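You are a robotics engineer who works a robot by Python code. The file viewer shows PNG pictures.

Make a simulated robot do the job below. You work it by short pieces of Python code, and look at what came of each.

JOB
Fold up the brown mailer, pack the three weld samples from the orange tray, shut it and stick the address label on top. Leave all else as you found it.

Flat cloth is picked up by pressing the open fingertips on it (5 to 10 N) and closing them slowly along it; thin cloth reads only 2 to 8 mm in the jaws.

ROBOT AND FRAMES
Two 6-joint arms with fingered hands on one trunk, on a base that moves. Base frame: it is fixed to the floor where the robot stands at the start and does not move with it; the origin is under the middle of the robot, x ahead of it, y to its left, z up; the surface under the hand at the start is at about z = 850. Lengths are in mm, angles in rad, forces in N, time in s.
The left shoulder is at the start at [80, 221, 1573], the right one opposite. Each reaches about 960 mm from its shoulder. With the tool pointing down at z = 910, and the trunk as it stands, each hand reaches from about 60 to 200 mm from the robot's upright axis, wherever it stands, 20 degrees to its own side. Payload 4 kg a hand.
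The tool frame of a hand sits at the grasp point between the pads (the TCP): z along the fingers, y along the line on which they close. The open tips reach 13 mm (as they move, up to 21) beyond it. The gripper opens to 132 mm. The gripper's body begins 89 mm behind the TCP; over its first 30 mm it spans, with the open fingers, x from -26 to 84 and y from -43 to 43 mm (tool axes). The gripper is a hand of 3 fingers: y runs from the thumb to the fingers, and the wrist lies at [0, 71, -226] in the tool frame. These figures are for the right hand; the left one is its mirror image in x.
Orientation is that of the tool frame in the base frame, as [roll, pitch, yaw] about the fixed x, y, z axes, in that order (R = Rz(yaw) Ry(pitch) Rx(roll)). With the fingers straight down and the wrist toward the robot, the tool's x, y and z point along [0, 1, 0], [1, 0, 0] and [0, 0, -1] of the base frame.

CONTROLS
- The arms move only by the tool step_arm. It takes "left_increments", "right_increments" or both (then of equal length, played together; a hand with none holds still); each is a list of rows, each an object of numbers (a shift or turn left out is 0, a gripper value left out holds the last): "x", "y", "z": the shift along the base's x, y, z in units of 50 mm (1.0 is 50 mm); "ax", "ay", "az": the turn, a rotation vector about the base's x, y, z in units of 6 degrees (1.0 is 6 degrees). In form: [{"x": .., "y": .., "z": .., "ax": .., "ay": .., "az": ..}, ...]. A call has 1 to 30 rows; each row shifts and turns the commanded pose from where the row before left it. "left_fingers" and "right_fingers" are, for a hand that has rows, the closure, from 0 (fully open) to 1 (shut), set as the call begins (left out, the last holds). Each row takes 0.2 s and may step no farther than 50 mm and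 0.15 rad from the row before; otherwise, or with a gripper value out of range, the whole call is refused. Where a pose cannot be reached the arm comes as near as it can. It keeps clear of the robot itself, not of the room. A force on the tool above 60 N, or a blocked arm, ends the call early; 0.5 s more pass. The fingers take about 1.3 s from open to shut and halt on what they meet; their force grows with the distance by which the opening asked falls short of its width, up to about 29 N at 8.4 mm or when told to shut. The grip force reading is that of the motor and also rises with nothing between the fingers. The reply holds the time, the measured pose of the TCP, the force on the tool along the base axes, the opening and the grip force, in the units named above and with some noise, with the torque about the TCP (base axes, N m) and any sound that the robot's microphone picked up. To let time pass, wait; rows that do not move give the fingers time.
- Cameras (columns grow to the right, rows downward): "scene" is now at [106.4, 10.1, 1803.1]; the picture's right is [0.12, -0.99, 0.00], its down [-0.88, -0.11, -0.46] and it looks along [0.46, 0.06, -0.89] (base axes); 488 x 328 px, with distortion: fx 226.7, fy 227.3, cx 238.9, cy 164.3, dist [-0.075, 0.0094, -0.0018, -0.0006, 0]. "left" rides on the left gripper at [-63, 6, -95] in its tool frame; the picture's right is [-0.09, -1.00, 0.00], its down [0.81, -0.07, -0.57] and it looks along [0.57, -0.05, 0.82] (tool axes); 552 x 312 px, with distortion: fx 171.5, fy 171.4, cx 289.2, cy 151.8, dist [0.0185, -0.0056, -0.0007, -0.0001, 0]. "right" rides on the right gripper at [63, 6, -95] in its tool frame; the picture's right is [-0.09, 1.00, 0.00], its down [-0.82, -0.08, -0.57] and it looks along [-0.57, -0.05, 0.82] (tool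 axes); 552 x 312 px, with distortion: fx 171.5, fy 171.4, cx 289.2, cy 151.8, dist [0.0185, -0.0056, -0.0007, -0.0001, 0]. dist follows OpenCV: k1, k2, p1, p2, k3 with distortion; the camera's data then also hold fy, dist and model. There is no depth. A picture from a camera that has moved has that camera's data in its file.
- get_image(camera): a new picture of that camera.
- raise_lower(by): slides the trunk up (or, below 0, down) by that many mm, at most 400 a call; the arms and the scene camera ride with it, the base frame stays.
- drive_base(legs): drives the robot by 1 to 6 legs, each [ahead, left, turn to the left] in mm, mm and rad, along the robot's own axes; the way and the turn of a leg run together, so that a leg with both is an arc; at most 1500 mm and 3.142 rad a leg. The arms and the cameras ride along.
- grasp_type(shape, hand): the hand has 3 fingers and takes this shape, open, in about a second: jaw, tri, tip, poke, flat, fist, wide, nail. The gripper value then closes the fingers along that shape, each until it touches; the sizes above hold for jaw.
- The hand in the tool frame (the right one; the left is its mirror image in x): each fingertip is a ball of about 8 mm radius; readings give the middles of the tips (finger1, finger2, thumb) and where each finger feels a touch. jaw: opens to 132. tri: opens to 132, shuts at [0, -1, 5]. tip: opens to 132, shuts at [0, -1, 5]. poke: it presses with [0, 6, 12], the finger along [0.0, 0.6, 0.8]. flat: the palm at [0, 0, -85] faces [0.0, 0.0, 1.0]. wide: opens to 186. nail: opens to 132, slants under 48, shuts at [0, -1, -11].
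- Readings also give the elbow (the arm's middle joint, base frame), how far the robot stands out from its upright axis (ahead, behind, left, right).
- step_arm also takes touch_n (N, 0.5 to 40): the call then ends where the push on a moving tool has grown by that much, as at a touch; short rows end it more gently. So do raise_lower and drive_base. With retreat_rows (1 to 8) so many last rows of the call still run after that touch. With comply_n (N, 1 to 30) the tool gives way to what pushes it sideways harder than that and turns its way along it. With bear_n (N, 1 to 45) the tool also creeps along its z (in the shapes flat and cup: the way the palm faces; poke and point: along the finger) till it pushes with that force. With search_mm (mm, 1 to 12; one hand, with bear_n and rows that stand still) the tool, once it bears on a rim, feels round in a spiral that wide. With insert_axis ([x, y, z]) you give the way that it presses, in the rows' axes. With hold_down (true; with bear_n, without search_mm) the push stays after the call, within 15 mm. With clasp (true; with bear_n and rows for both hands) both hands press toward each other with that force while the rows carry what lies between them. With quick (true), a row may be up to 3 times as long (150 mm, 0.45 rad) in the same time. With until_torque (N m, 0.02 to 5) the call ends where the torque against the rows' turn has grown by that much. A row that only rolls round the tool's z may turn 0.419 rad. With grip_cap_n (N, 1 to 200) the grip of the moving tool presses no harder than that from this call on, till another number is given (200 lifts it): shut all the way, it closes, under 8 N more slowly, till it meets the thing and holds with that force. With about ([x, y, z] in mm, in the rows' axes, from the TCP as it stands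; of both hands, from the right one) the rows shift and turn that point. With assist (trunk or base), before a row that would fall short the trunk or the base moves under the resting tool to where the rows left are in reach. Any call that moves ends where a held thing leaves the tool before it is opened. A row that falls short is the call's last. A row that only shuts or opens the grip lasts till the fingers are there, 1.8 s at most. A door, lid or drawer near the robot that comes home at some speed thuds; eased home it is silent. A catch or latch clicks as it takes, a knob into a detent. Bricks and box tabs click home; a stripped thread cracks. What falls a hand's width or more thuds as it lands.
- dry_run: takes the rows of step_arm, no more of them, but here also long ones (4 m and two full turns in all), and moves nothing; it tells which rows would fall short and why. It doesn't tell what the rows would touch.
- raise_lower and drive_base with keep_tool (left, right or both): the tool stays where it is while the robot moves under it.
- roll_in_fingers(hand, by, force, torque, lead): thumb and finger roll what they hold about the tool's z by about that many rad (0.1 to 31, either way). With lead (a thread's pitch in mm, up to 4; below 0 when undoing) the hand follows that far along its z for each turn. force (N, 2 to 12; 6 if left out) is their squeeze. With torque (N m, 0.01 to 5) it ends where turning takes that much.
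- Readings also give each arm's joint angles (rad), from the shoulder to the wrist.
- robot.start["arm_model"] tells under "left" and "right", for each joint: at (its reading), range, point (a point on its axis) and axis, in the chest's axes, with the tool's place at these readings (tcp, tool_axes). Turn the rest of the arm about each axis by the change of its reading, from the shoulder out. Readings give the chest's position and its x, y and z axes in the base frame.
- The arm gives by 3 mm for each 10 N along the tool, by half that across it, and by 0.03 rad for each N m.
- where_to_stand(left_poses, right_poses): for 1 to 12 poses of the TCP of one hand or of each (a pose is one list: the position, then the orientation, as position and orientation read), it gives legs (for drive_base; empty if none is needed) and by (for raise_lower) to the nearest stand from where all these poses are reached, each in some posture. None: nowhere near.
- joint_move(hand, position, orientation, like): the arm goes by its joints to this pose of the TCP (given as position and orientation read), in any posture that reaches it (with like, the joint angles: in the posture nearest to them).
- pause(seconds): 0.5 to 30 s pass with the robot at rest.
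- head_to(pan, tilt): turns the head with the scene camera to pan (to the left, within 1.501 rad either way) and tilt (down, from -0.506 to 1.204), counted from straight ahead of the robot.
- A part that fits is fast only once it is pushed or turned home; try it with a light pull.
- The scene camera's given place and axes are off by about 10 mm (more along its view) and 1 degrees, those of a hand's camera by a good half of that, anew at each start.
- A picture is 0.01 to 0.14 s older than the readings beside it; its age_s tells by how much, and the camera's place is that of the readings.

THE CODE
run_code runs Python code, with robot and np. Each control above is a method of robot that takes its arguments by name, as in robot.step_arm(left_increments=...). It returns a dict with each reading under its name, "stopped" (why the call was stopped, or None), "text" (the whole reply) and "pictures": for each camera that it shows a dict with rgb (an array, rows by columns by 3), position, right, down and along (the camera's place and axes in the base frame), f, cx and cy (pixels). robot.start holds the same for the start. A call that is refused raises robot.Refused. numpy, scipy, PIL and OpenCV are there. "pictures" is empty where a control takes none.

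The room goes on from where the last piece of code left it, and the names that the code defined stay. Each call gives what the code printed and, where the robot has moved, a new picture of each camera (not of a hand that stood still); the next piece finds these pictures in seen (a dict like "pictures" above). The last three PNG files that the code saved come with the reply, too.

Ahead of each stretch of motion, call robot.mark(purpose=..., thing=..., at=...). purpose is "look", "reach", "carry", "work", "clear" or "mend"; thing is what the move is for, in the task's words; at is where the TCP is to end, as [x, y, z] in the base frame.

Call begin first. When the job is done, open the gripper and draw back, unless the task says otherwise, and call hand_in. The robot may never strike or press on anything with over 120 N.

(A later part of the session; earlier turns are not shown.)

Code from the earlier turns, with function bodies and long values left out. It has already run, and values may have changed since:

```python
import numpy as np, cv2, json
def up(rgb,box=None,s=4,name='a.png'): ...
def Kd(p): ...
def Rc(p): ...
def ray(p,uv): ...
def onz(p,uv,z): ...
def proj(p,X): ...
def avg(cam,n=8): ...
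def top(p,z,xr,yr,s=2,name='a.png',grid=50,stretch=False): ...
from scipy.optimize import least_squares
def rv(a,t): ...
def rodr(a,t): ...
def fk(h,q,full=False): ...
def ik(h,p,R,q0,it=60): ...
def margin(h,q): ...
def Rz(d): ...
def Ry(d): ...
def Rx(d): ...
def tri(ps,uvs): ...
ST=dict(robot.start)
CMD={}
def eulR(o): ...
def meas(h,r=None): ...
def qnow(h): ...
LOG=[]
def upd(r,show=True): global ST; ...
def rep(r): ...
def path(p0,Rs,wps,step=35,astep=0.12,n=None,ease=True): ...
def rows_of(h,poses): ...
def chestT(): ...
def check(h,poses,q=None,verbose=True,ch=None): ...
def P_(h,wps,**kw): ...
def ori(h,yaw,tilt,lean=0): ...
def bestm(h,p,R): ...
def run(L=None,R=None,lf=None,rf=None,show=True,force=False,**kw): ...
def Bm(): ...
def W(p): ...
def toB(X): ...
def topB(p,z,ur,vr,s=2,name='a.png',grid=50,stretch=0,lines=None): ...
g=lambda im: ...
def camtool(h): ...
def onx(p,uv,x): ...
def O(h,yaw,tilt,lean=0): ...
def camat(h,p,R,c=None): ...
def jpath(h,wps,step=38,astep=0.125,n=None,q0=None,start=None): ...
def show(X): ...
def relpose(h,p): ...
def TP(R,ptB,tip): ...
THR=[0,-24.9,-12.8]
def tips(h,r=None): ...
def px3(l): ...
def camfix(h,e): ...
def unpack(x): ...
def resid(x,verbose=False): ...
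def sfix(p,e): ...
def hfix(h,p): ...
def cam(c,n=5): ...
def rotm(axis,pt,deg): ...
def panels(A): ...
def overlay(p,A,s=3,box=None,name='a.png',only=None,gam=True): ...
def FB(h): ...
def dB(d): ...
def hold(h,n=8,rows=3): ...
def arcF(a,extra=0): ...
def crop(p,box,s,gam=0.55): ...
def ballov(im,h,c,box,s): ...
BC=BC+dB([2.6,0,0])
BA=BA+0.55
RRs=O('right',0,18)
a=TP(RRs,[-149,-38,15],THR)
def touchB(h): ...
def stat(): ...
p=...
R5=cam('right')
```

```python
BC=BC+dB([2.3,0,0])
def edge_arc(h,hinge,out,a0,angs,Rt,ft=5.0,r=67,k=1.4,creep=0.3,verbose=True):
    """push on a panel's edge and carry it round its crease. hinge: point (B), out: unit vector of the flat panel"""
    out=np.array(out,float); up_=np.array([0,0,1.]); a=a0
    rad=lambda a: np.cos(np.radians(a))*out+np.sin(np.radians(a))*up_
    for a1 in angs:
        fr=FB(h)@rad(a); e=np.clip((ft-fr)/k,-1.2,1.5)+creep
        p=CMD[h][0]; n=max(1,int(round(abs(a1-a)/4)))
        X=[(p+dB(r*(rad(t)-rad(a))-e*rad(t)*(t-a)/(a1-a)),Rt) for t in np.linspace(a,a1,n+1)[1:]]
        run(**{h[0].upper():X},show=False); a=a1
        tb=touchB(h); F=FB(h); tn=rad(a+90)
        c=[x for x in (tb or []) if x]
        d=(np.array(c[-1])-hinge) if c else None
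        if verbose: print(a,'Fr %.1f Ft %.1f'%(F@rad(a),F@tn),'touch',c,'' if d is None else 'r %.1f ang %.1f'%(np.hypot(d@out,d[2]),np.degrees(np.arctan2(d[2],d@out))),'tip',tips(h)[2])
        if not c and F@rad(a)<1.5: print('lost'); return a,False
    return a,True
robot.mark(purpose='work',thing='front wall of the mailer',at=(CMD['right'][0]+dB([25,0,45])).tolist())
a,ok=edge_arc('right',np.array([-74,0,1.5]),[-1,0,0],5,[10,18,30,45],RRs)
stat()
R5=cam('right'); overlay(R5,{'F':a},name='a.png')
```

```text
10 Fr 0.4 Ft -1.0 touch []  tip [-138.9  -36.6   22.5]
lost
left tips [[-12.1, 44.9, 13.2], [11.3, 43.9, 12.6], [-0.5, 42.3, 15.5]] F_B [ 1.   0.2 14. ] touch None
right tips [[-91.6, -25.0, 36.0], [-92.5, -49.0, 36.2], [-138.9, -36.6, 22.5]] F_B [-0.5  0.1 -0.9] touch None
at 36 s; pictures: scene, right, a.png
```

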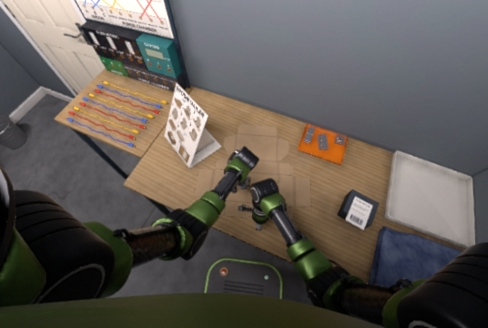

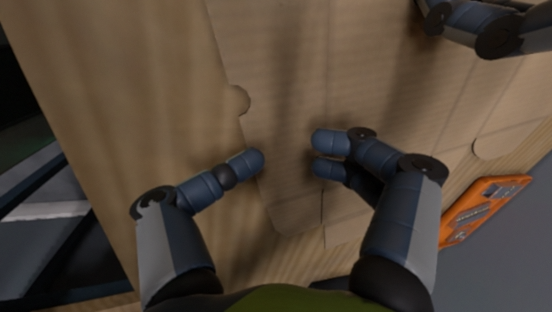

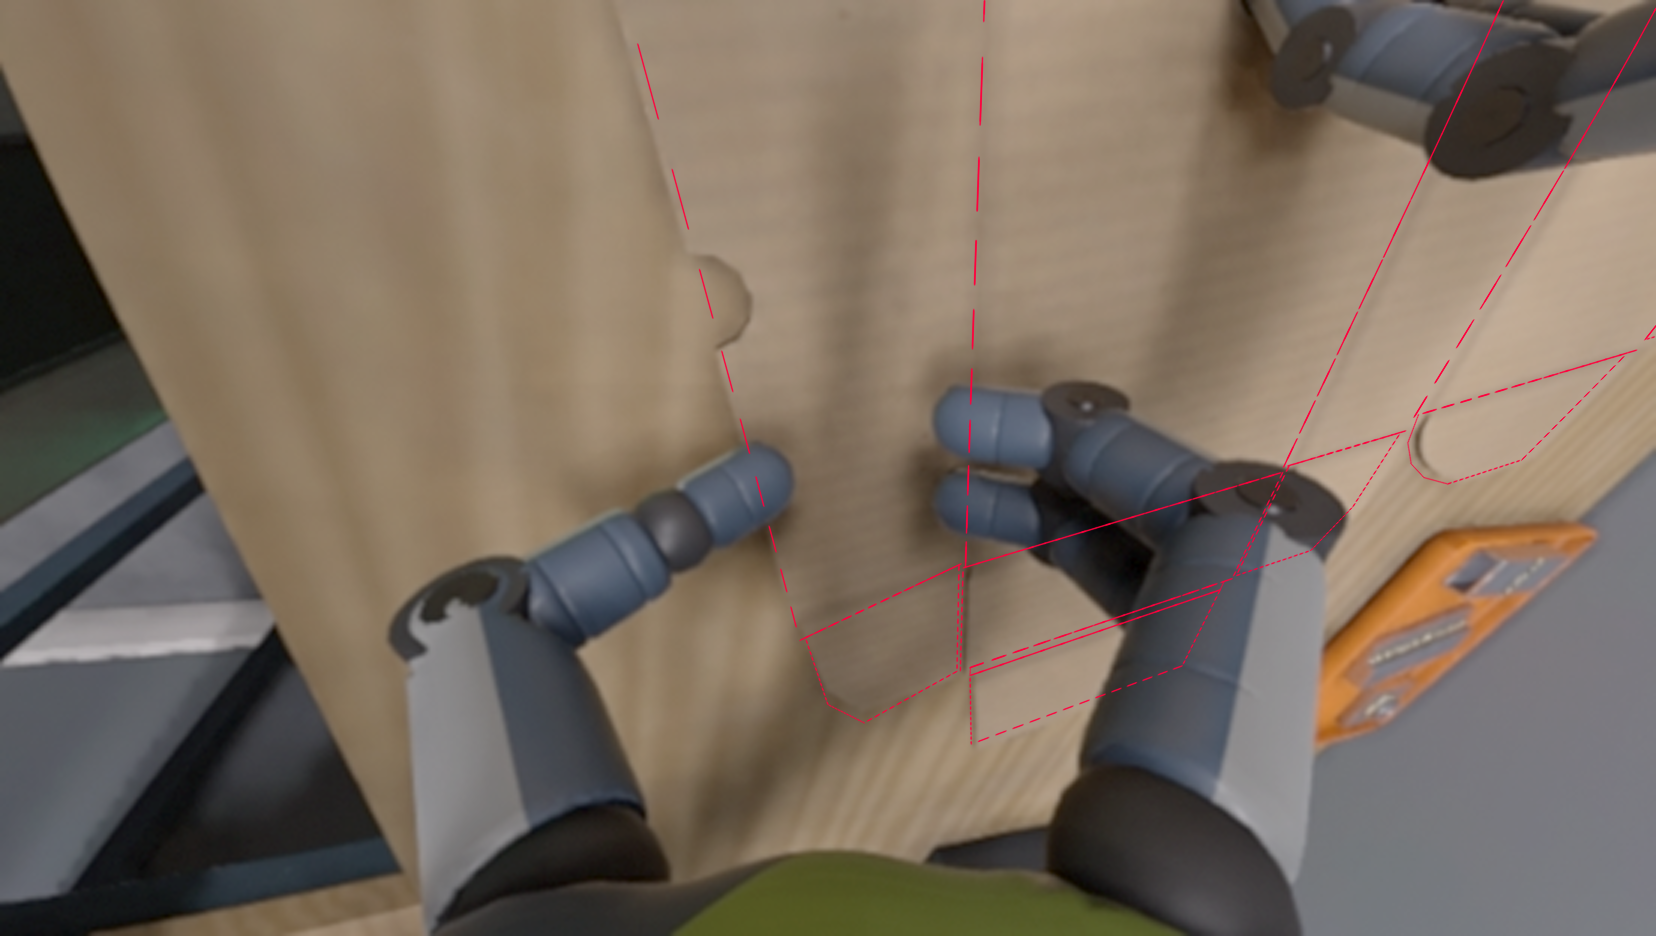

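```python
a=topB(R5,2,(-160,100),(-280,60),4,'a.png',grid=25,stretch=4)
L6=cam('left'); b=topB(L6,2,(-90,160),(-200,200),3.5,'b.png',grid=25,stretch=4)
```

```text
at 36 s; pictures: a.png, b.png
```

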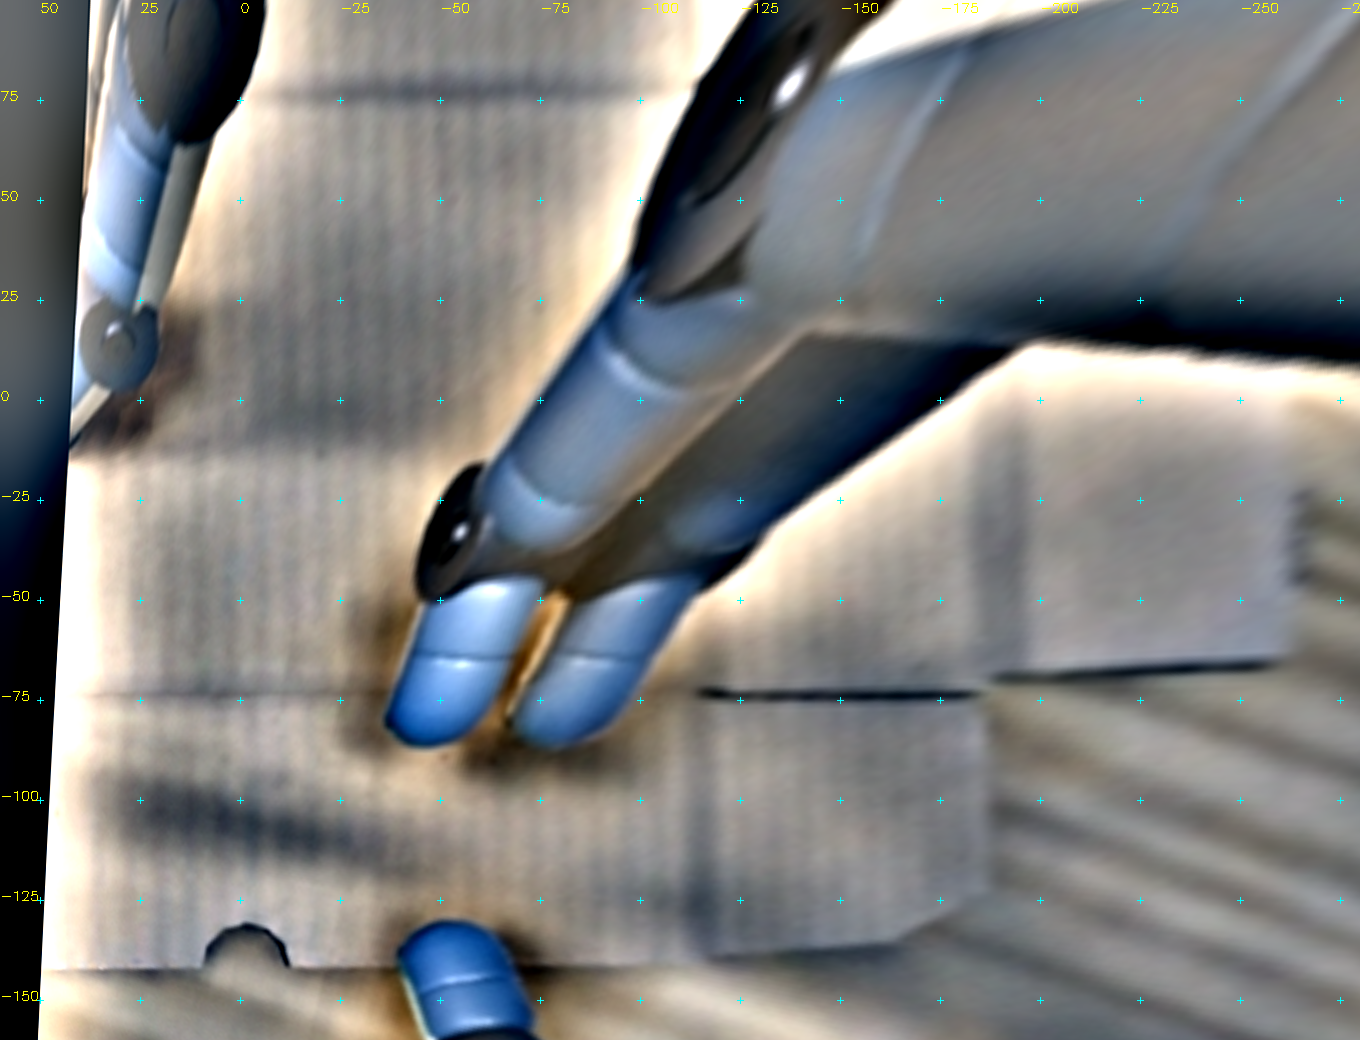

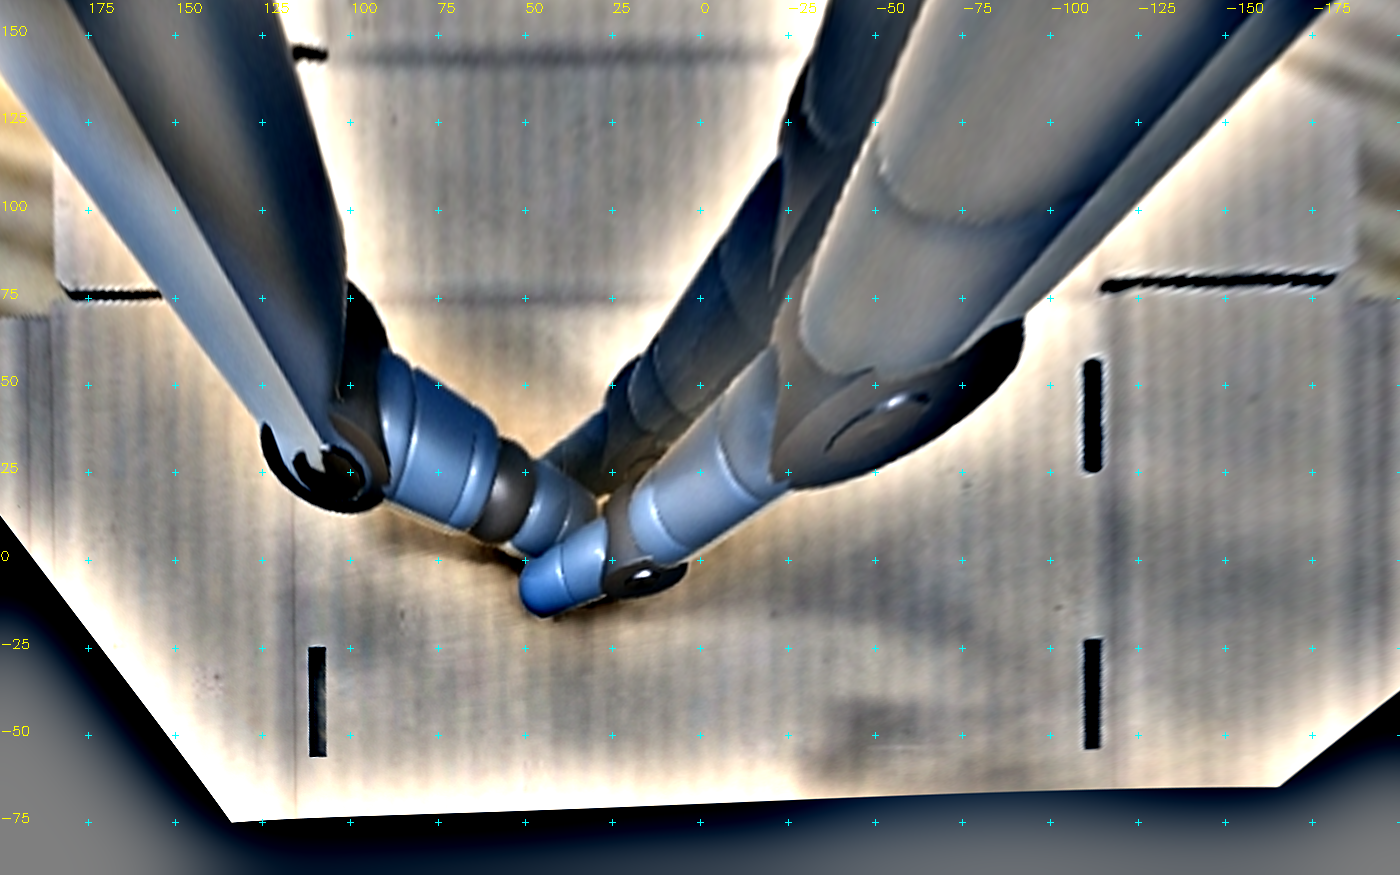

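```python
BA=BA+0.6; BC=BC+dB([0.3,-0.8,0])
NAIL=np.array([0,-25.0,-1.5])
RRs=O('right',0,31)
a=TP(RRs,[-146,-32,4],NAIL)
robot.mark(purpose='mend',thing='front wall of the mailer',at=(a+[0,0,-4]).tolist())
CMD['right']=(meas('right')[0],CMD['right'][1])
r=run(R=P_('right',[(a+[0,0,5],RRs),(a,RRs)],step=10),show=False)
hold('left',26,2)
r=run(R=P_('right',[(a+[0,0,-8],RRs)],step=1.6),touch_n=3,show=False)
stat(); print(ST['right_fingertips'][2],ST.get('right_touch'))
p=meas('right')[0]; CMD['right']=(p,RRs)
r=run(R=P_('right',[(p+dB([14,0,0]),RRs)],step=2),touch_n=6,show=False)
stat(); print(ST['right_fingertips'][2],ST.get('right_touch'),r['stopped'])
```

```text
t=38.6 stop=None
 l p=[546.1, 259.0, 863.1] F=[1.0, 0.7, 24.0] T=[0.0, 0.07, -0.01] w=0.0 g=28.8
 r p=[473.0, 130.9, 865.2] F=[0.0, 0.3, -0.5] T=[-0.02, 0.01, 0.0] w=32.6 g=0.1
  left_mean force: [0.82, 0.09, 21.01]
  left_still pressing with: 26
  right_mean force: [-0.04, 0.12, 0.1]
  left joints allow a turn about the tool's z of: [1.571, -4.363]
left tips [[-11.5, 46.0, 10.7], [12.9, 46.5, 11.5], [0.4, 40.8, 13.6]] F_B [-0.5 -0.1 27.5] touch None
right tips [[-109.6, -19.1, 33.9], [-110.5, -43.1, 34.0], [-153.6, -30.8, 9.6]] F_B [-0.1  0.3  1.5] touch [None, None, [-153.7, -31.3, 0.8]]
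[0.5, -25.5, -11.8] [None, None, [0.0, -30.1, -4.3]]
left tips [[-11.5, 46.0, 10.7], [12.9, 46.5, 11.5], [0.4, 40.8, 13.6]] F_B [ 1.  -0.9 25.9] touch None
right tips [[-104.0, -20.2, 32.3], [-104.9, -44.2, 32.4], [-148.0, -32.6, 7.7]] F_B [-3.6  1.8  4.2] touch [None, None, [-142.8, -32.5, 1.1]]
[-0.2, -25.6, -10.9] [None, None, [-0.2, -24.5, -2.6]] stopped in row 8 (right hand): the force on the tool changed by as much as was asked; the commanded pose now lies on the row's line, as far along as the tool got
at 43 s; pictures: scene, right
```

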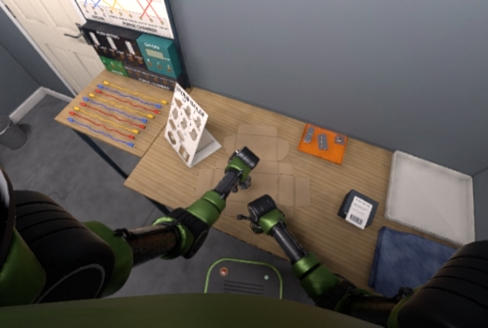

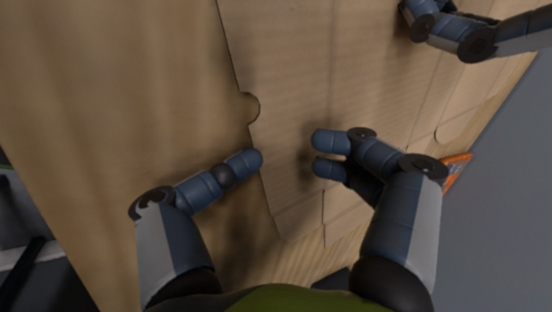

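```python
robot.mark(purpose='work',thing='front wall of the mailer',at=(CMD['right'][0]+dB([15,0,42])).tolist())
p=CMD['right'][0]
r=run(R=P_('right',[(p+dB([3.2,0,0.3]),RRs)],n=2),show=False); stat()
def lift_rows(h,out,rot,steps,r=67,tip=NAIL):
    """steps: (angle, radial over-travel, extra rise, orientation)"""
    out=np.array(out,float); z=np.array([0,0,1.]); rad=lambda a: np.cos(np.radians(a))*out+np.sin(np.radians(a))*z
    p,R=CMD[h]; n0=p+R@tip
    return [(n0+dB((r-e)*rad(a)-r*rad(0)+z*dz)-Rt@tip,Rt) for a,e,dz,Rt in steps]
if FB('right')[0]<-5.5:
    X=lift_rows('right',[-1,0,0],None,[(a,e,1.2,O('right',0,t)) for a,e,t in ((1,.2,31),(4,.7,34),(9,1.2,38),(16,1.7,41),(25,2.2,43),(35,2.5,43))])
    r=run(R=X,show=False); stat(); print(ST['right_fingertips'][2],r.get('right_touch'))
R5=cam('right'); overlay(R5,{'F':35},name='a.png')
```

```text
left tips [[-11.5, 45.9, 10.7], [12.9, 46.4, 11.5], [0.4, 40.7, 13.6]] F_B [ 0.9 -0.5 25.2] touch [[-9.3, 44.2, 8.0], None, None]
right tips [[-103.8, -20.1, 32.6], [-104.7, -44.1, 32.6], [-148.1, -32.2, 8.3]] F_B [-7.4  0.2  5.9] touch [None, None, [-142.5, -32.4, 1.0]]
left tips [[-11.0, 45.9, 11.2], [13.4, 46.4, 12.0], [0.9, 40.6, 14.1]] F_B [ 2.8 -0.3 26.9] touch [[-10.4, 44.4, 7.3], None, None]
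right tips [[-89.2, -17.9, 76.7], [-90.2, -41.9, 76.6], [-126.5, -29.4, 44.0]] F_B [ 0.6 -0.4 -0.1] touch None
[0.7, -24.8, -11.9] None
at 46 s; pictures: scene, right, a.png
```

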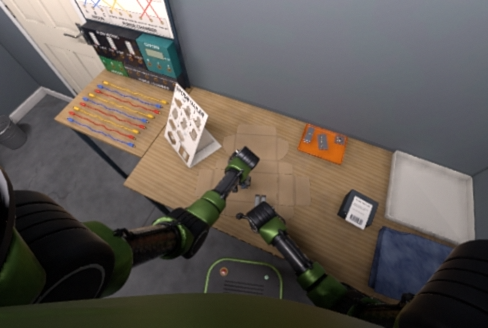

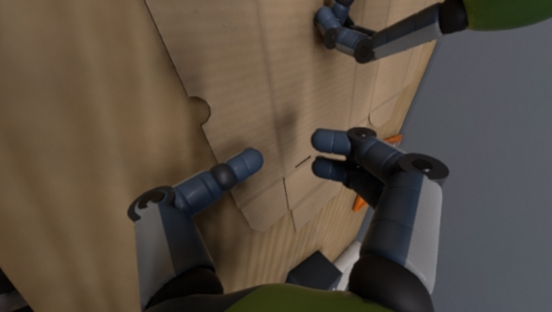

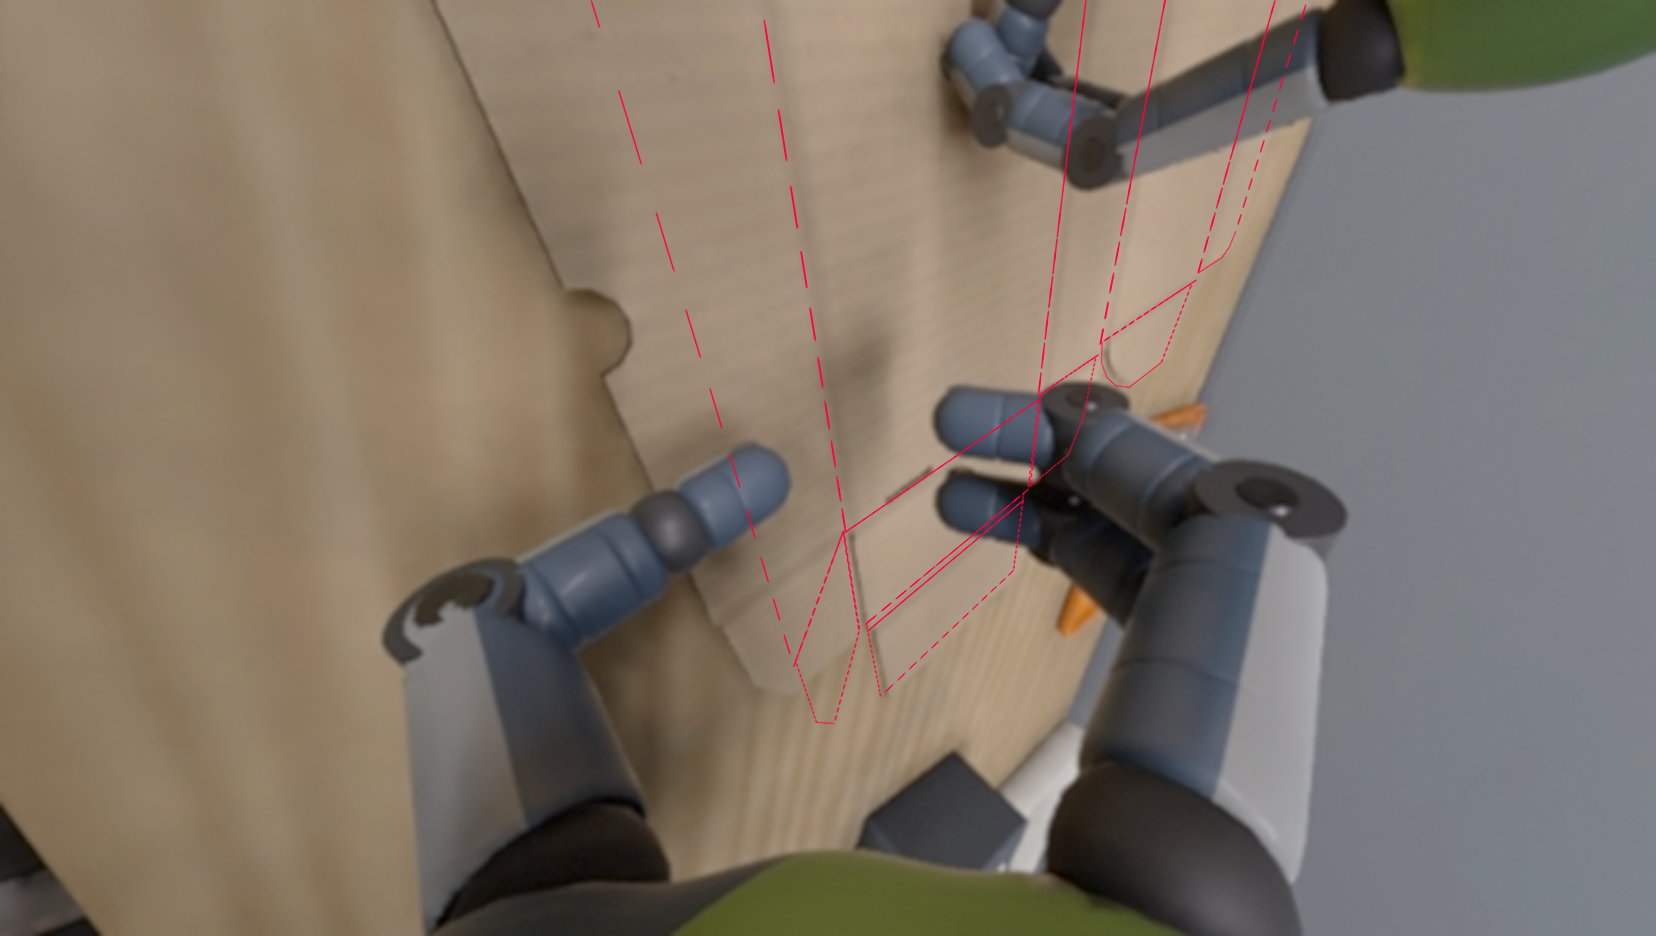

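```python
def fitbox(obs,free,A0=None,pose=True,verbose=True):
    """obs: (picture, panel, flat point (u,v), pixel3x) or with two flat points for a point on a line"""
    global BC,BA
    A0=dict(A0 or {})
    def place(A,n,pt):
        P0=panels({})[n]; P1=panels(A)[n]
        e1=P0[1]-P0[0]; e2=P0[2]-P0[0]
        c=np.linalg.lstsq(np.c_[e1[:2],e2[:2]],np.array(pt)-P0[0,:2],rcond=None)[0]
        nrm=np.cross(P1[1]-P1[0],P1[2]-P1[0])/np.cross(e1,e2)[2]
        return P1[0]+c[0]*(P1[1]-P1[0])+c[1]*(P1[2]-P1[0])+nrm*(pt_h)
    pt_h=1.5
    def res(x):
        A=dict(A0,**dict(zip(free,x[3:]))); out=[]
        Wx=lambda P: BC+dB([x[0],x[1],0])+Rz(BA+x[2])@P
        for o in obs:
            p,n,pt,uv=o
            if np.ndim(pt)==1: out+=list(proj(p,Wx(place(A,n,pt)))[0]-px3(uv))
            else:
                a,b=Wx(place(A,n,pt[0])),Wx(place(A,n,pt[1])); nn=np.cross(a-p['position'],b-p['position']); nn/=np.linalg.norm(nn)
                out.append(ray(p,px3(uv))[0]@nn*p['f'])
        w=[.05,.05,.1] if pose else [50,50,50]
        return np.r_[out,x[:3]*w]
    s=least_squares(res,np.r_[0,0,0,[A0.get(k,0) for k in free]])
    if verbose: print('shift',s.x[:3],dict(zip(free,s.x[3:].round(1).tolist())),'res',s.fun[:-3])
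    return s.x
x=fitbox([(R5,'F',(-141,10.8),(563,288)),(R5,'F',(-141,-10.8),(604,374)),(R5,'F',(-141,-112.5),(715,626)),(R5,'base',(-76,-113.4),(851,535)),(R5,'base',(-54.3,-109.3),(885,500)),(R5,'base',(-24.1,-109.3),(932,468)),(R5,'SR2',(-67.1,-256.3),(885,697)),(R5,'F',((-141,0),(-141,100)),(433,0))],['F'])
overlay(R5,{'F':x[3]},name='a.png')
```

```text
shift [ 0.7 -0.2  0.6] {'F': 0.2} res [ 0.7  0.6 -0.2  0.4 -0.5 -0.8 -1.4 -1.2 -1.  -0.1 -1.5  0.1  0.5 -0.9
 -0.4]
at 46 s; pictures: a.png
```

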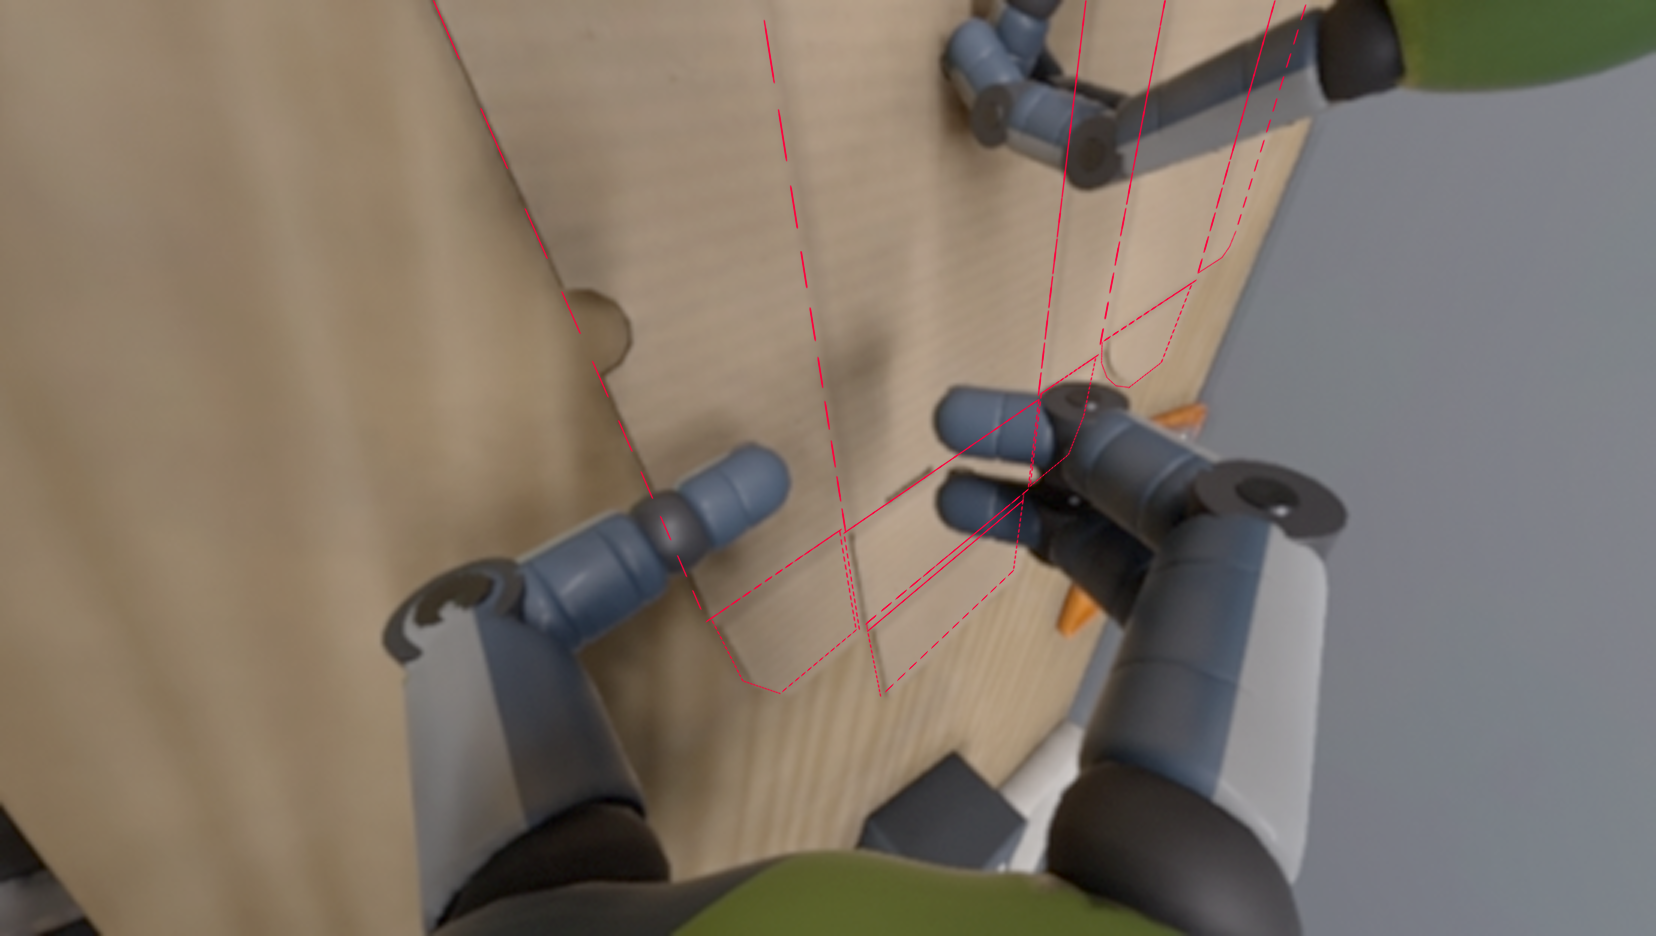

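```python
BC=BC+dB([0.7,-0.2,0]); BA+=0.5
THO=np.array([0,-74.9,4.3])
RRs=O('right',0,14)
a=TP(RRs,[-160,-42,14],THO)
CMD['right']=(meas('right')[0],CMD['right'][1])
X=P_('right',[(W([-95,-38,66]),O('right',0,28)),(a+[0,0,12],RRs),(a,RRs)],step=14,astep=.11)
check('right',X)
robot.mark(purpose='mend',thing='front wall of the mailer',at=(a+[0,0,-6]).tolist())
r=run(R=X,rf=0.0,show=False); stat()
r=run(R=P_('right',[(a+[0,0,-11],RRs)],step=1.6),touch_n=4,show=False)
stat(); print(ST['right_fingertips'][2],r.get('right_touch'))
p=meas('right')[0]; CMD['right']=(p,RRs)
r=run(R=P_('right',[(p+dB([9,0,-0.6]),RRs)],step=3),show=False)
stat(); print(ST['right_fingertips'][2],r.get('right_touch'),r['stopped'])
```

```text
right n 6 min margin 0.12 bad [] q [-0.5, 0.05, 1.4, 0.21, -1.86, 0.48]
left tips [[-11.3, 46.2, 11.2], [13.1, 46.5, 12.0], [0.6, 40.8, 14.1]] F_B [ 1.7 -0.9 26.3] touch [[-10.5, 45.4, 7.7], None, None]
right tips [[-16.8, -32.0, 49.5], [-17.4, -55.2, 49.9], [-161.2, -44.9, 12.3]] F_B [-0.4  1.   0.6] touch None
left tips [[-11.3, 46.2, 11.2], [13.1, 46.5, 12.0], [0.6, 40.8, 14.1]] F_B [ 2.6 -0.7 26.7] touch [[-9.2, 44.7, 6.8], None, None]
right tips [[-17.9, -32.3, 44.8], [-18.6, -55.5, 45.1], [-162.6, -44.9, 8.3]] F_B [ 0.2 -0.   1.3] touch [None, None, [-161.2, -44.4, 0.6]]
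[-0.7, -75.9, 4.5] [None, None, [-0.2, -76.5, 12.3]]
left tips [[-11.3, 46.2, 11.2], [13.1, 46.5, 12.0], [0.6, 40.8, 14.1]] F_B [ 1.6 -0.8 27.3] touch [[-10.6, 44.4, 7.7], None, None]
right tips [[-9.6, -31.8, 44.3], [-10.3, -55.0, 44.6], [-154.3, -44.4, 7.8]] F_B [-0.9 -0.3  2.4] touch [None, None, [-156.6, -43.2, -0.2]]
[-0.7, -75.9, 4.5] [None, None, [0.5, -80.1, 11.6]] None
at 51 s; pictures: scene, right
```

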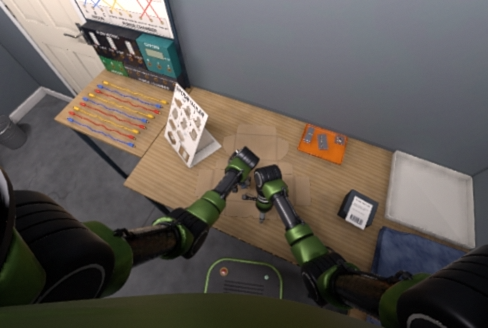

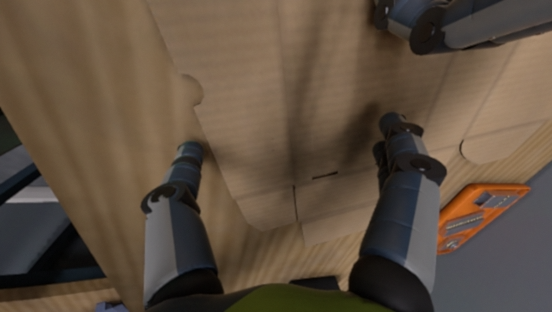

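```python
p=CMD['right'][0]
robot.mark(purpose='work',thing='front wall of the mailer',at=(p+dB([12,0,5])).tolist())
r=run(R=P_('right',[(p+dB([11.5,0,-0.5]),RRs)],step=3),show=False)
stat(); print(ST['right_fingertips'][2],r.get('right_touch'),r['stopped'])
if FB('right')[0]<-4 and tips('right')[2][0]<-145:
    c0=CMD['right'][0]+RRs@THO
    for du,dz,t in ((0.3,2.5,19),(0.6,5.5,26)):
        Rt=O('right',0,t)
        r=run(R=P_('right',[(c0+dB([du,0,dz])-Rt@THO,Rt)],n=2),show=False)
        stat(); print(ST['right_fingertips'][2],r.get('right_touch'))
        if FB('right')[0]>-2: break
```

```text
left tips [[-11.3, 46.2, 11.2], [13.1, 46.5, 12.0], [0.6, 40.8, 14.1]] F_B [ 2.8 -0.7 27.2] touch [[-10.9, 45.1, 8.5], None, None]
right tips [[1.8, -32.4, 45.1], [1.1, -55.6, 45.5], [-144.8, -44.4, 9.7]] F_B [-2.6 -0.   1.2] touch [None, None, [-140.7, -43.7, 3.5]]
[-0.1, -77.5, 3.3] [None, None, [0.6, -75.1, 10.3]] None
at 52 s; pictures: scene, right
```

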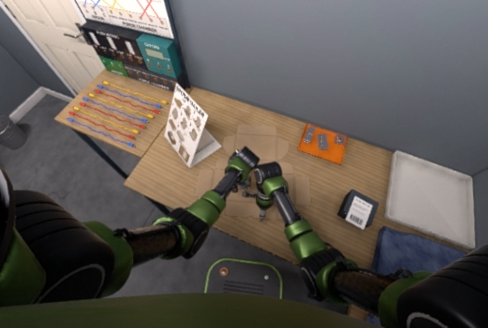

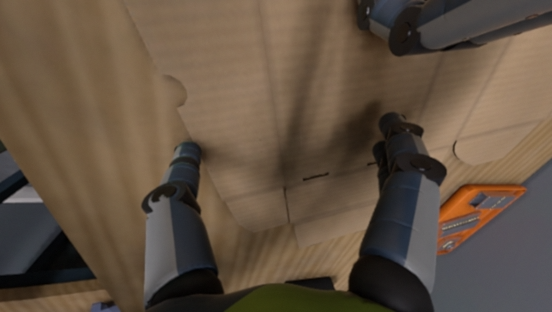

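```python
p=CMD['right'][0]
r=run(R=P_('right',[(p+dB([3.2,0,-0.8]),RRs)],n=2),show=False)
stat(); print(ST['right_fingertips'][2],r.get('right_touch'),r['stopped'])
if FB('right')[0]<-4 and tips('right')[2][0]<-143.5:
    c0=CMD['right'][0]+RRs@THO
    for du,dz,t in ((0.0,2.0,20),(0.3,4.5,27)):
        Rt=O('right',0,t)
        r=run(R=P_('right',[(c0+dB([du,0,dz])-Rt@THO,Rt)],n=2),show=False)
        stat(); print(ST['right_fingertips'][2],r.get('right_touch'))
        if FB('right')[0]>-2: break
```

```text
left tips [[-11.3, 46.2, 11.2], [13.1, 46.5, 12.0], [0.6, 40.8, 14.1]] F_B [ 3.2 -1.2 25.6] touch [[-10.5, 44.2, 7.4], None, None]
right tips [[4.4, -32.9, 43.6], [3.7, -56.1, 43.9], [-140.3, -45.7, 9.0]] F_B [-4.  -0.8  6.2] touch [None, None, [-140.5, -45.0, 2.3]]
[-0.8, -75.5, 3.8] [None, None, [-0.1, -77.3, 10.3]] None
at 53 s; pictures: scene
```

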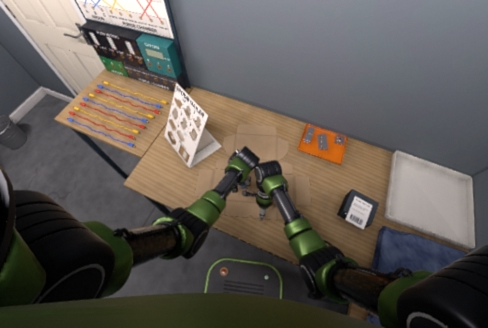

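```python
def handballs(h,w,nail=False):
    s=1 if h=='right' else -1; B=[]
    def seg(a,b,r0,r1,n=4):
        for t in np.linspace(0,1,n): B.append(np.r_[np.array(a)*(1-t)+np.array(b)*t,r0*(1-t)+r1*t])
    t=np.clip(w/132,0,1)
    if nail and w<48: ft,fp,tt,tp=(w/2+8.5,-10),(w/2+39,-52),(-w/2-8.5,-12.8),(-w/2-46,-52)
    else:
        ft=(w/2+8,5); tt=(-w/2-9,4)
        fp=(np.interp(w,[0,48,132],[34,46,54]),np.interp(w,[0,132],[-46,-53])); tp=(np.interp(w,[0,48,132],[-39,-50,-57]),np.interp(w,[0,132],[-42,-50]))
    for x in (-12,12):
        seg((x,*ft),(x,*fp),8.5,13,6); seg((x,*fp),(x,30,-110),13,14)
    seg((0,*tt),(0,*tp),8.5,13,6); seg((0,*tp),(0,-32,-110),13,14)
    for y in (-18,18): B.append([0,y,-115,28]); B.append([0,y+10,-140,30])
    B.append([0,35,-170,38]); B.append([0,55,-200,42])
    B.append([s*66,6,-100,20]); B.append([s*42,10,-118,14])
    return np.array(B,float)
def armballs(h,pose,w,q=None,nail=False):
    p,R=pose; H=handballs(h,w,nail); X=np.c_[p+H[:,:3]@R.T,H[:,3]]
    if q is not None:
        c,C=chestT(); _,_,pts,axs=fk(h,q,True); wr=c+C@pts[4]; el=c+C@pts[2]; a=C@axs[4]
        E=[np.r_[wr+a*k,44] for k in(-18,18)]+[np.r_[wr+(el-wr)*t,r] for t,r in((.15,45),(.3,35),(.45,35),(.6,40),(.8,55),(1,65))]
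        X=np.vstack([X,E])
    return X
def gap(Lp,Rp,wl,wr,nl=False,nr=False):
    Lp=Lp or [CMD['left']]; Rp=Rp or [CMD['right']]
    n=max(len(Lp),len(Rp)); Lp=Lp+[Lp[-1]]*(n-len(Lp)); Rp=Rp+[Rp[-1]]*(n-len(Rp))
    ql=check('left',Lp,verbose=False)[0]; qr=check('right',Rp,verbose=False)[0]; out=[]
    for a,b,qa,qb in zip(Lp,Rp,ql,qr):
        A=armballs('left',a,wl,qa,nl); B=armballs('right',b,wr,qb,nr)
        out.append(int((np.linalg.norm(A[:,None,:3]-B[None,:,:3],axis=2)-A[:,None,3]-B[None,:,3]).min()))
    return out
def lowest(h,X,w,nail=False): return [int((lambda A:(A[:,2]-A[:,3]).min()-BC[2])(armballs(h,x,w,None,nail))) for x in X]
print('gap now',gap(None,None,0,132))
RRh=O('right',-90,0); RLf=O('left',0,50); THL=np.array([0,-19,4.])
CMD['right']=(meas('right')[0],CMD['right'][1]); CMD['left']=(meas('left')[0],CMD['left'][1])
pr=CMD['right'][0]; pl=CMD['left'][0]
Lp=jpath('left',[(pl+dB([0,12,28]),O('left',88,18)),(W([-70,150,65]),O('left',45,35)),(TP(RLf,[-175,70,35],THL),RLf)])
Rp=P_('right',[(pr+dB([0,-8,22]),O('right',-4,12))],n=2); 
Rp+=jpath('right',[(W([0,-90,60]),O('right',-45,6)),(W([116,0,24]),RRh)],start=Rp[-1],q0=check('right',Rp,verbose=False)[0][-1],n=len(Lp))
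show(Lp); show(Rp); ql=check('left',Lp)[0]; check('right',Rp)
print(gap(Lp,Rp,20,132)); print(lowest('left',Lp,20),lowest('right',Rp,132))
sw=[(TP(RLf,[74-203*np.cos(np.radians(a))-9*np.sin(np.radians(a)),70,203*np.sin(np.radians(a))-9*np.cos(np.radians(a))],THL),RLf) for a in range(0,66,5)]
check('left',sw,q=ql[-1]); check('right',Rp+[(W([116,0,12]),RRh)])
print(gap(Lp+Lp[-1:]*2+sw,Rp,20,132))
print(robot.dry_run(left_increments=rows_of('left',Lp+Lp[-1:]*2),right_increments=rows_of('right',Rp))['text'])
```

```text
gap now [-12]
Traceback (most recent call last):
  File "code36", line 40, in <module>
    Rp+=jpath('right',[(W([0,-90,60]),O('right',-45,6)),(W([116,0,24]),RRh)],start=Rp[-1],q0=check('right',Rp,verbose=False)[0][-1],n=len(Lp))
        ~~~~~^^^^^^^^^^^^^^^^^^^^^^^^^^^^^^^^^^^^^^^^^^^^^^^^^^^^^^^^^^^^^^^^^^^^^^^^^^^^^^^^^^^^^^^^^^^^^^^^^^^^^^^^^^^^^^^^^^^^^^^^^^^^^^^^^
  File "code14", line 12, in jpath
    if e>1: raise RuntimeError('way point out of reach %s %.1f %s'%(toB(p),e,qq))
            ^^^^^^^^^^^^^^^^^^^^^^^^^^^^^^^^^^^^^^^^^^^^^^^^^^^^^^^^^^^^^^^^^^^^^
RuntimeError: way point out of reach [116.   0.  24.] 15.6 [-0.3  0.6  0.5  0.8 -1.1  1.5]
at 53 s; pictures: none, as the robot has not moved
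```

```python
pr=CMD['right'][0]; pl=CMD['left'][0]
Lp=jpath('left',[(pl+dB([0,14,24]),O('left',88,20)),(W([-70,160,65]),O('left',45,35)),(TP(RLf,[-175,70,35],THL),RLf)])
for tgt,RRh in (([95,-25,24],O('right',-90,0)),([95,-25,24],O('right',-90,0,-6)),([95,-25,24],O('right',-90,0,6))):
  try:
    Rp=P_('right',[(pr+dB([0,-16,20]),O('right',-4,12))],n=2)
    Rp+=jpath('right',[(W([0,-100,60]),O('right',-45,6)),(W(tgt),RRh)],start=Rp[-1],q0=check('right',Rp,verbose=False)[0][-1],n=len(Lp))
    print(RRh[:,2]@Bm()); check('right',Rp+[(W(tgt)-[0,0,14],RRh)])
  except RuntimeError as e: print(e)
```

```text
[ 0.  0. -1.]
right n 18 min margin 0.03 bad [(17, np.float64(4.5))] q [-0.26, 0.8, 0.07, 0.9, -0.91, 1.21]
way point out of reach [ 95. -25.  24.] 17.5 [-0.3  0.8  0.   0.8 -1.   1.3]
[ 0.1  0.  -1. ]
right n 18 min margin 0.08 bad [] q [-0.27, 0.53, 0.58, 0.8, -1.0, 1.36]
at 53 s; pictures: none, as the robot has not moved
```

```python
show(Lp); show(Rp); ql=check('left',Lp)[0]
G=gap(Lp,Rp,20,132); print(G); print(lowest('left',Lp,20),lowest('right',Rp,132))
sw=[(TP(RLf,[74-203*np.cos(np.radians(a))-9*np.sin(np.radians(a)),70,203*np.sin(np.radians(a))-9*np.cos(np.radians(a))],THL),RLf) for a in range(0,66,5)]
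check('left',sw,q=ql[-1])
print(gap(Lp+Lp[-1:]*2+sw,Rp,20,132))
d=robot.dry_run(left_increments=rows_of('left',Lp+Lp[-1:]*2),right_increments=rows_of('right',Rp))['text']; print(d)
if 'fall short' not in d and min(G[1:])>10 and min(lowest('right',Rp,132))>5:
    robot.mark(purpose='reach',thing='brown mailer',at=(Rp[-1][0]-[0,0,9]).tolist())
    r=run(L=Lp,R=Rp,lf=0.83); stat()
    p=CMD['right'][0]
    r=run(R=P_('right',[(p-[0,0,16],RRh)],step=2.5),touch_n=6,show=False); stat()
    print(ST['left_fingertips'],ST['left_gripper_width'])
```

```text
[1, 58, 37] | [-7, 75, 36] | [-15, 91, 37] | [-25, 107, 39] | [-36, 122, 44] | [-47, 137, 50] | [-60, 150, 58] | [-70, 155, 64] | [-74, 134, 59] | [-81, 116, 56] | [-92, 100, 54] | [-106, 88, 54] | [-124, 78, 53] | [-144, 73, 53] | [-166, 70, 52]
[-68, -53, 41] | [-68, -61, 51] | [-57, -65, 51] | [-46, -70, 52] | [-36, -76, 53] | [-27, -81, 54] | [-18, -87, 56] | [-9, -93, 57] | [-1, -99, 60] | [14, -89, 54] | [28, -78, 47] | [42, -67, 42] | [54, -57, 37] | [65, -48, 33] | [76, -39, 29] | [86, -32, 27] | [95, -25, 24]
left n 15 min margin 0.44 bad [] q [-0.89, -0.45, 1.78, -0.14, -1.23, 0.96]
[15, 42, 62, 75, 95, 121, 151, 165, 145, 118, 104, 109, 129, 158, 177, 179, 181]
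[18, 16, 16, 18, 22, 28, 35, 41, 36, 32, 30, 29, 28, 27, 26] [11, 22, 23, 25, 26, 29, 32, 35, 39, 33, 27, 22, 18, 15, 13, 12, 9]
left n 14 min margin 0.34 bad [] q [-0.48, -0.17, 1.99, -0.08, -1.67, 0.5]
[15, 42, 62, 75, 95, 121, 151, 165, 145, 118, 104, 109, 129, 158, 177, 179, 181, 180, 177, 169, 159, 149, 141, 132, 125, 119, 113, 103, 93, 84, 77]
every row is in reach
left fingertips at the last pose, as now bent (base frame): [[390.0, 187.0, 889.0], [378.0, 208.0, 889.0], [386.0, 199.0, 893.0]]
right fingertips at the last pose, as now bent (base frame): [[711.0, 188.0, 870.0], [690.0, 176.0, 867.0], [627.0, 312.0, 868.0]]
t=58.4 stop=None
 l p=[386.0, 197.5, 892.4] F=[0.3, 1.0, -0.2] T=[-0.01, 0.02, 0.0] w=21.7 g=0.0
 r p=[664.4, 247.3, 871.9] F=[0.1, 0.2, -0.2] T=[0.03, -0.02, 0.02] w=130.5 g=0.0
  left joints allow a turn about the tool's z of: [4.538, -1.396]
  right joints allow a turn about the tool's z of: [1.047, -0.524]
   left off [-2.8 -1.2 -9.6] rot [-0.1 -0.   0.2]
   right off [ 1.7  3.  -2. ] rot [-0.9 -0.3 -0. ]
left tips [[-152.9, 58.7, 54.3], [-152.9, 82.8, 53.1], [-178.4, 70.8, 24.5]] F_B [ 0.8  0.7 -0.2] touch None
right tips [[110.1, -96.5, 19.0], [86.7, -97.6, 16.1], [98.3, 51.8, 17.1]] F_B [ 0.2  0.1 -0.2] touch None
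left tips [[-152.6, 58.5, 54.1], [-152.6, 82.6, 52.9], [-178.2, 70.6, 24.3]] F_B [-0.2  0.2 -0.2] touch None
right tips [[109.0, -96.9, 11.5], [85.6, -97.9, 8.6], [96.8, 51.8, 9.3]] F_B [-0.6 -0.7  1.9] touch [None, [86.4, -97.4, 2.9], [96.5, 51.0, 2.2]]
[[-11.7, 19.3, 4.7], [12.4, 18.5, 5.5], [0.5, -19.9, 4.3]] 21.7
at 60 s; pictures: scene, right, left
```

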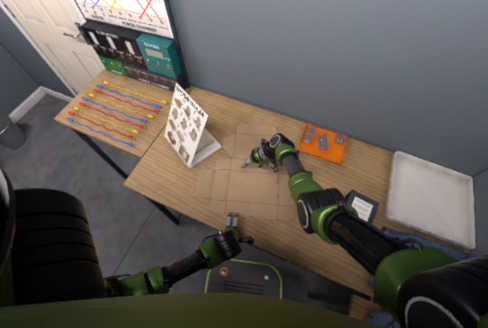

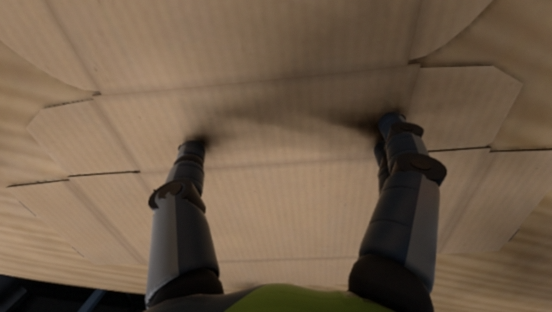

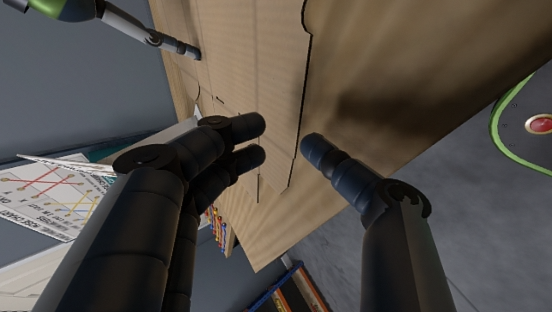

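```python
CMD['left']=(meas('left')[0],RLf); CMD['right']=(meas('right')[0],RRh)
robot.mark(purpose='work',thing='brown mailer',at=meas('right')[0].tolist())
hold('right',9,2); stat()
L6=cam('left'); R6=cam('right'); S6=cam('scene',8)
overlay(L6,{},name='a.png'); overlay(R6,{},name='b.png')
E=onz(L6,[(549,48),(400,166),(255,272)],850); print(toB(E))
topB(S6,0,(-350,150),(-400,400),2,'c.png')
```

```text
t=61.0 stop=None
 l p=[385.6, 197.4, 892.4] F=[0.6, 0.1, 0.0] T=[0.03, -0.01, 0.02] w=21.7 g=0.1
 r p=[664.3, 247.3, 865.1] F=[-2.0, -0.2, 6.4] T=[-0.1, 0.01, -0.03] w=129.9 g=0.0
  left_mean force: [-0.12, 0.03, -0.09]
  right_mean force: [-1.14, -0.97, 4.94]
  right_still pressing with: 9
  right_touch: [None, [-12.8, 76.2, 11.2], [-1.3, -75.0, 11.1]]
  right joints allow a turn about the tool's z of: [1.047, -0.349]
left tips [[-153.3, 58.8, 54.3], [-153.3, 82.9, 53.1], [-178.8, 70.9, 24.5]] F_B [ 0.6 -0.2  0. ] touch None
right tips [[110.4, -96.6, 12.1], [86.2, -97.4, 9.9], [98.3, 52.7, 11.5]] F_B [-1.8  0.8  6.4] touch [None, [86.0, -99.4, 3.5], [98.0, 51.8, 3.3]]
[[-241.1    7.9    0.1]
 [-223.2   67.6    0.1]
 [ -41.8  606.7    0.1]]
at 61 s; pictures: scene, a.png, b.png, c.png
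```

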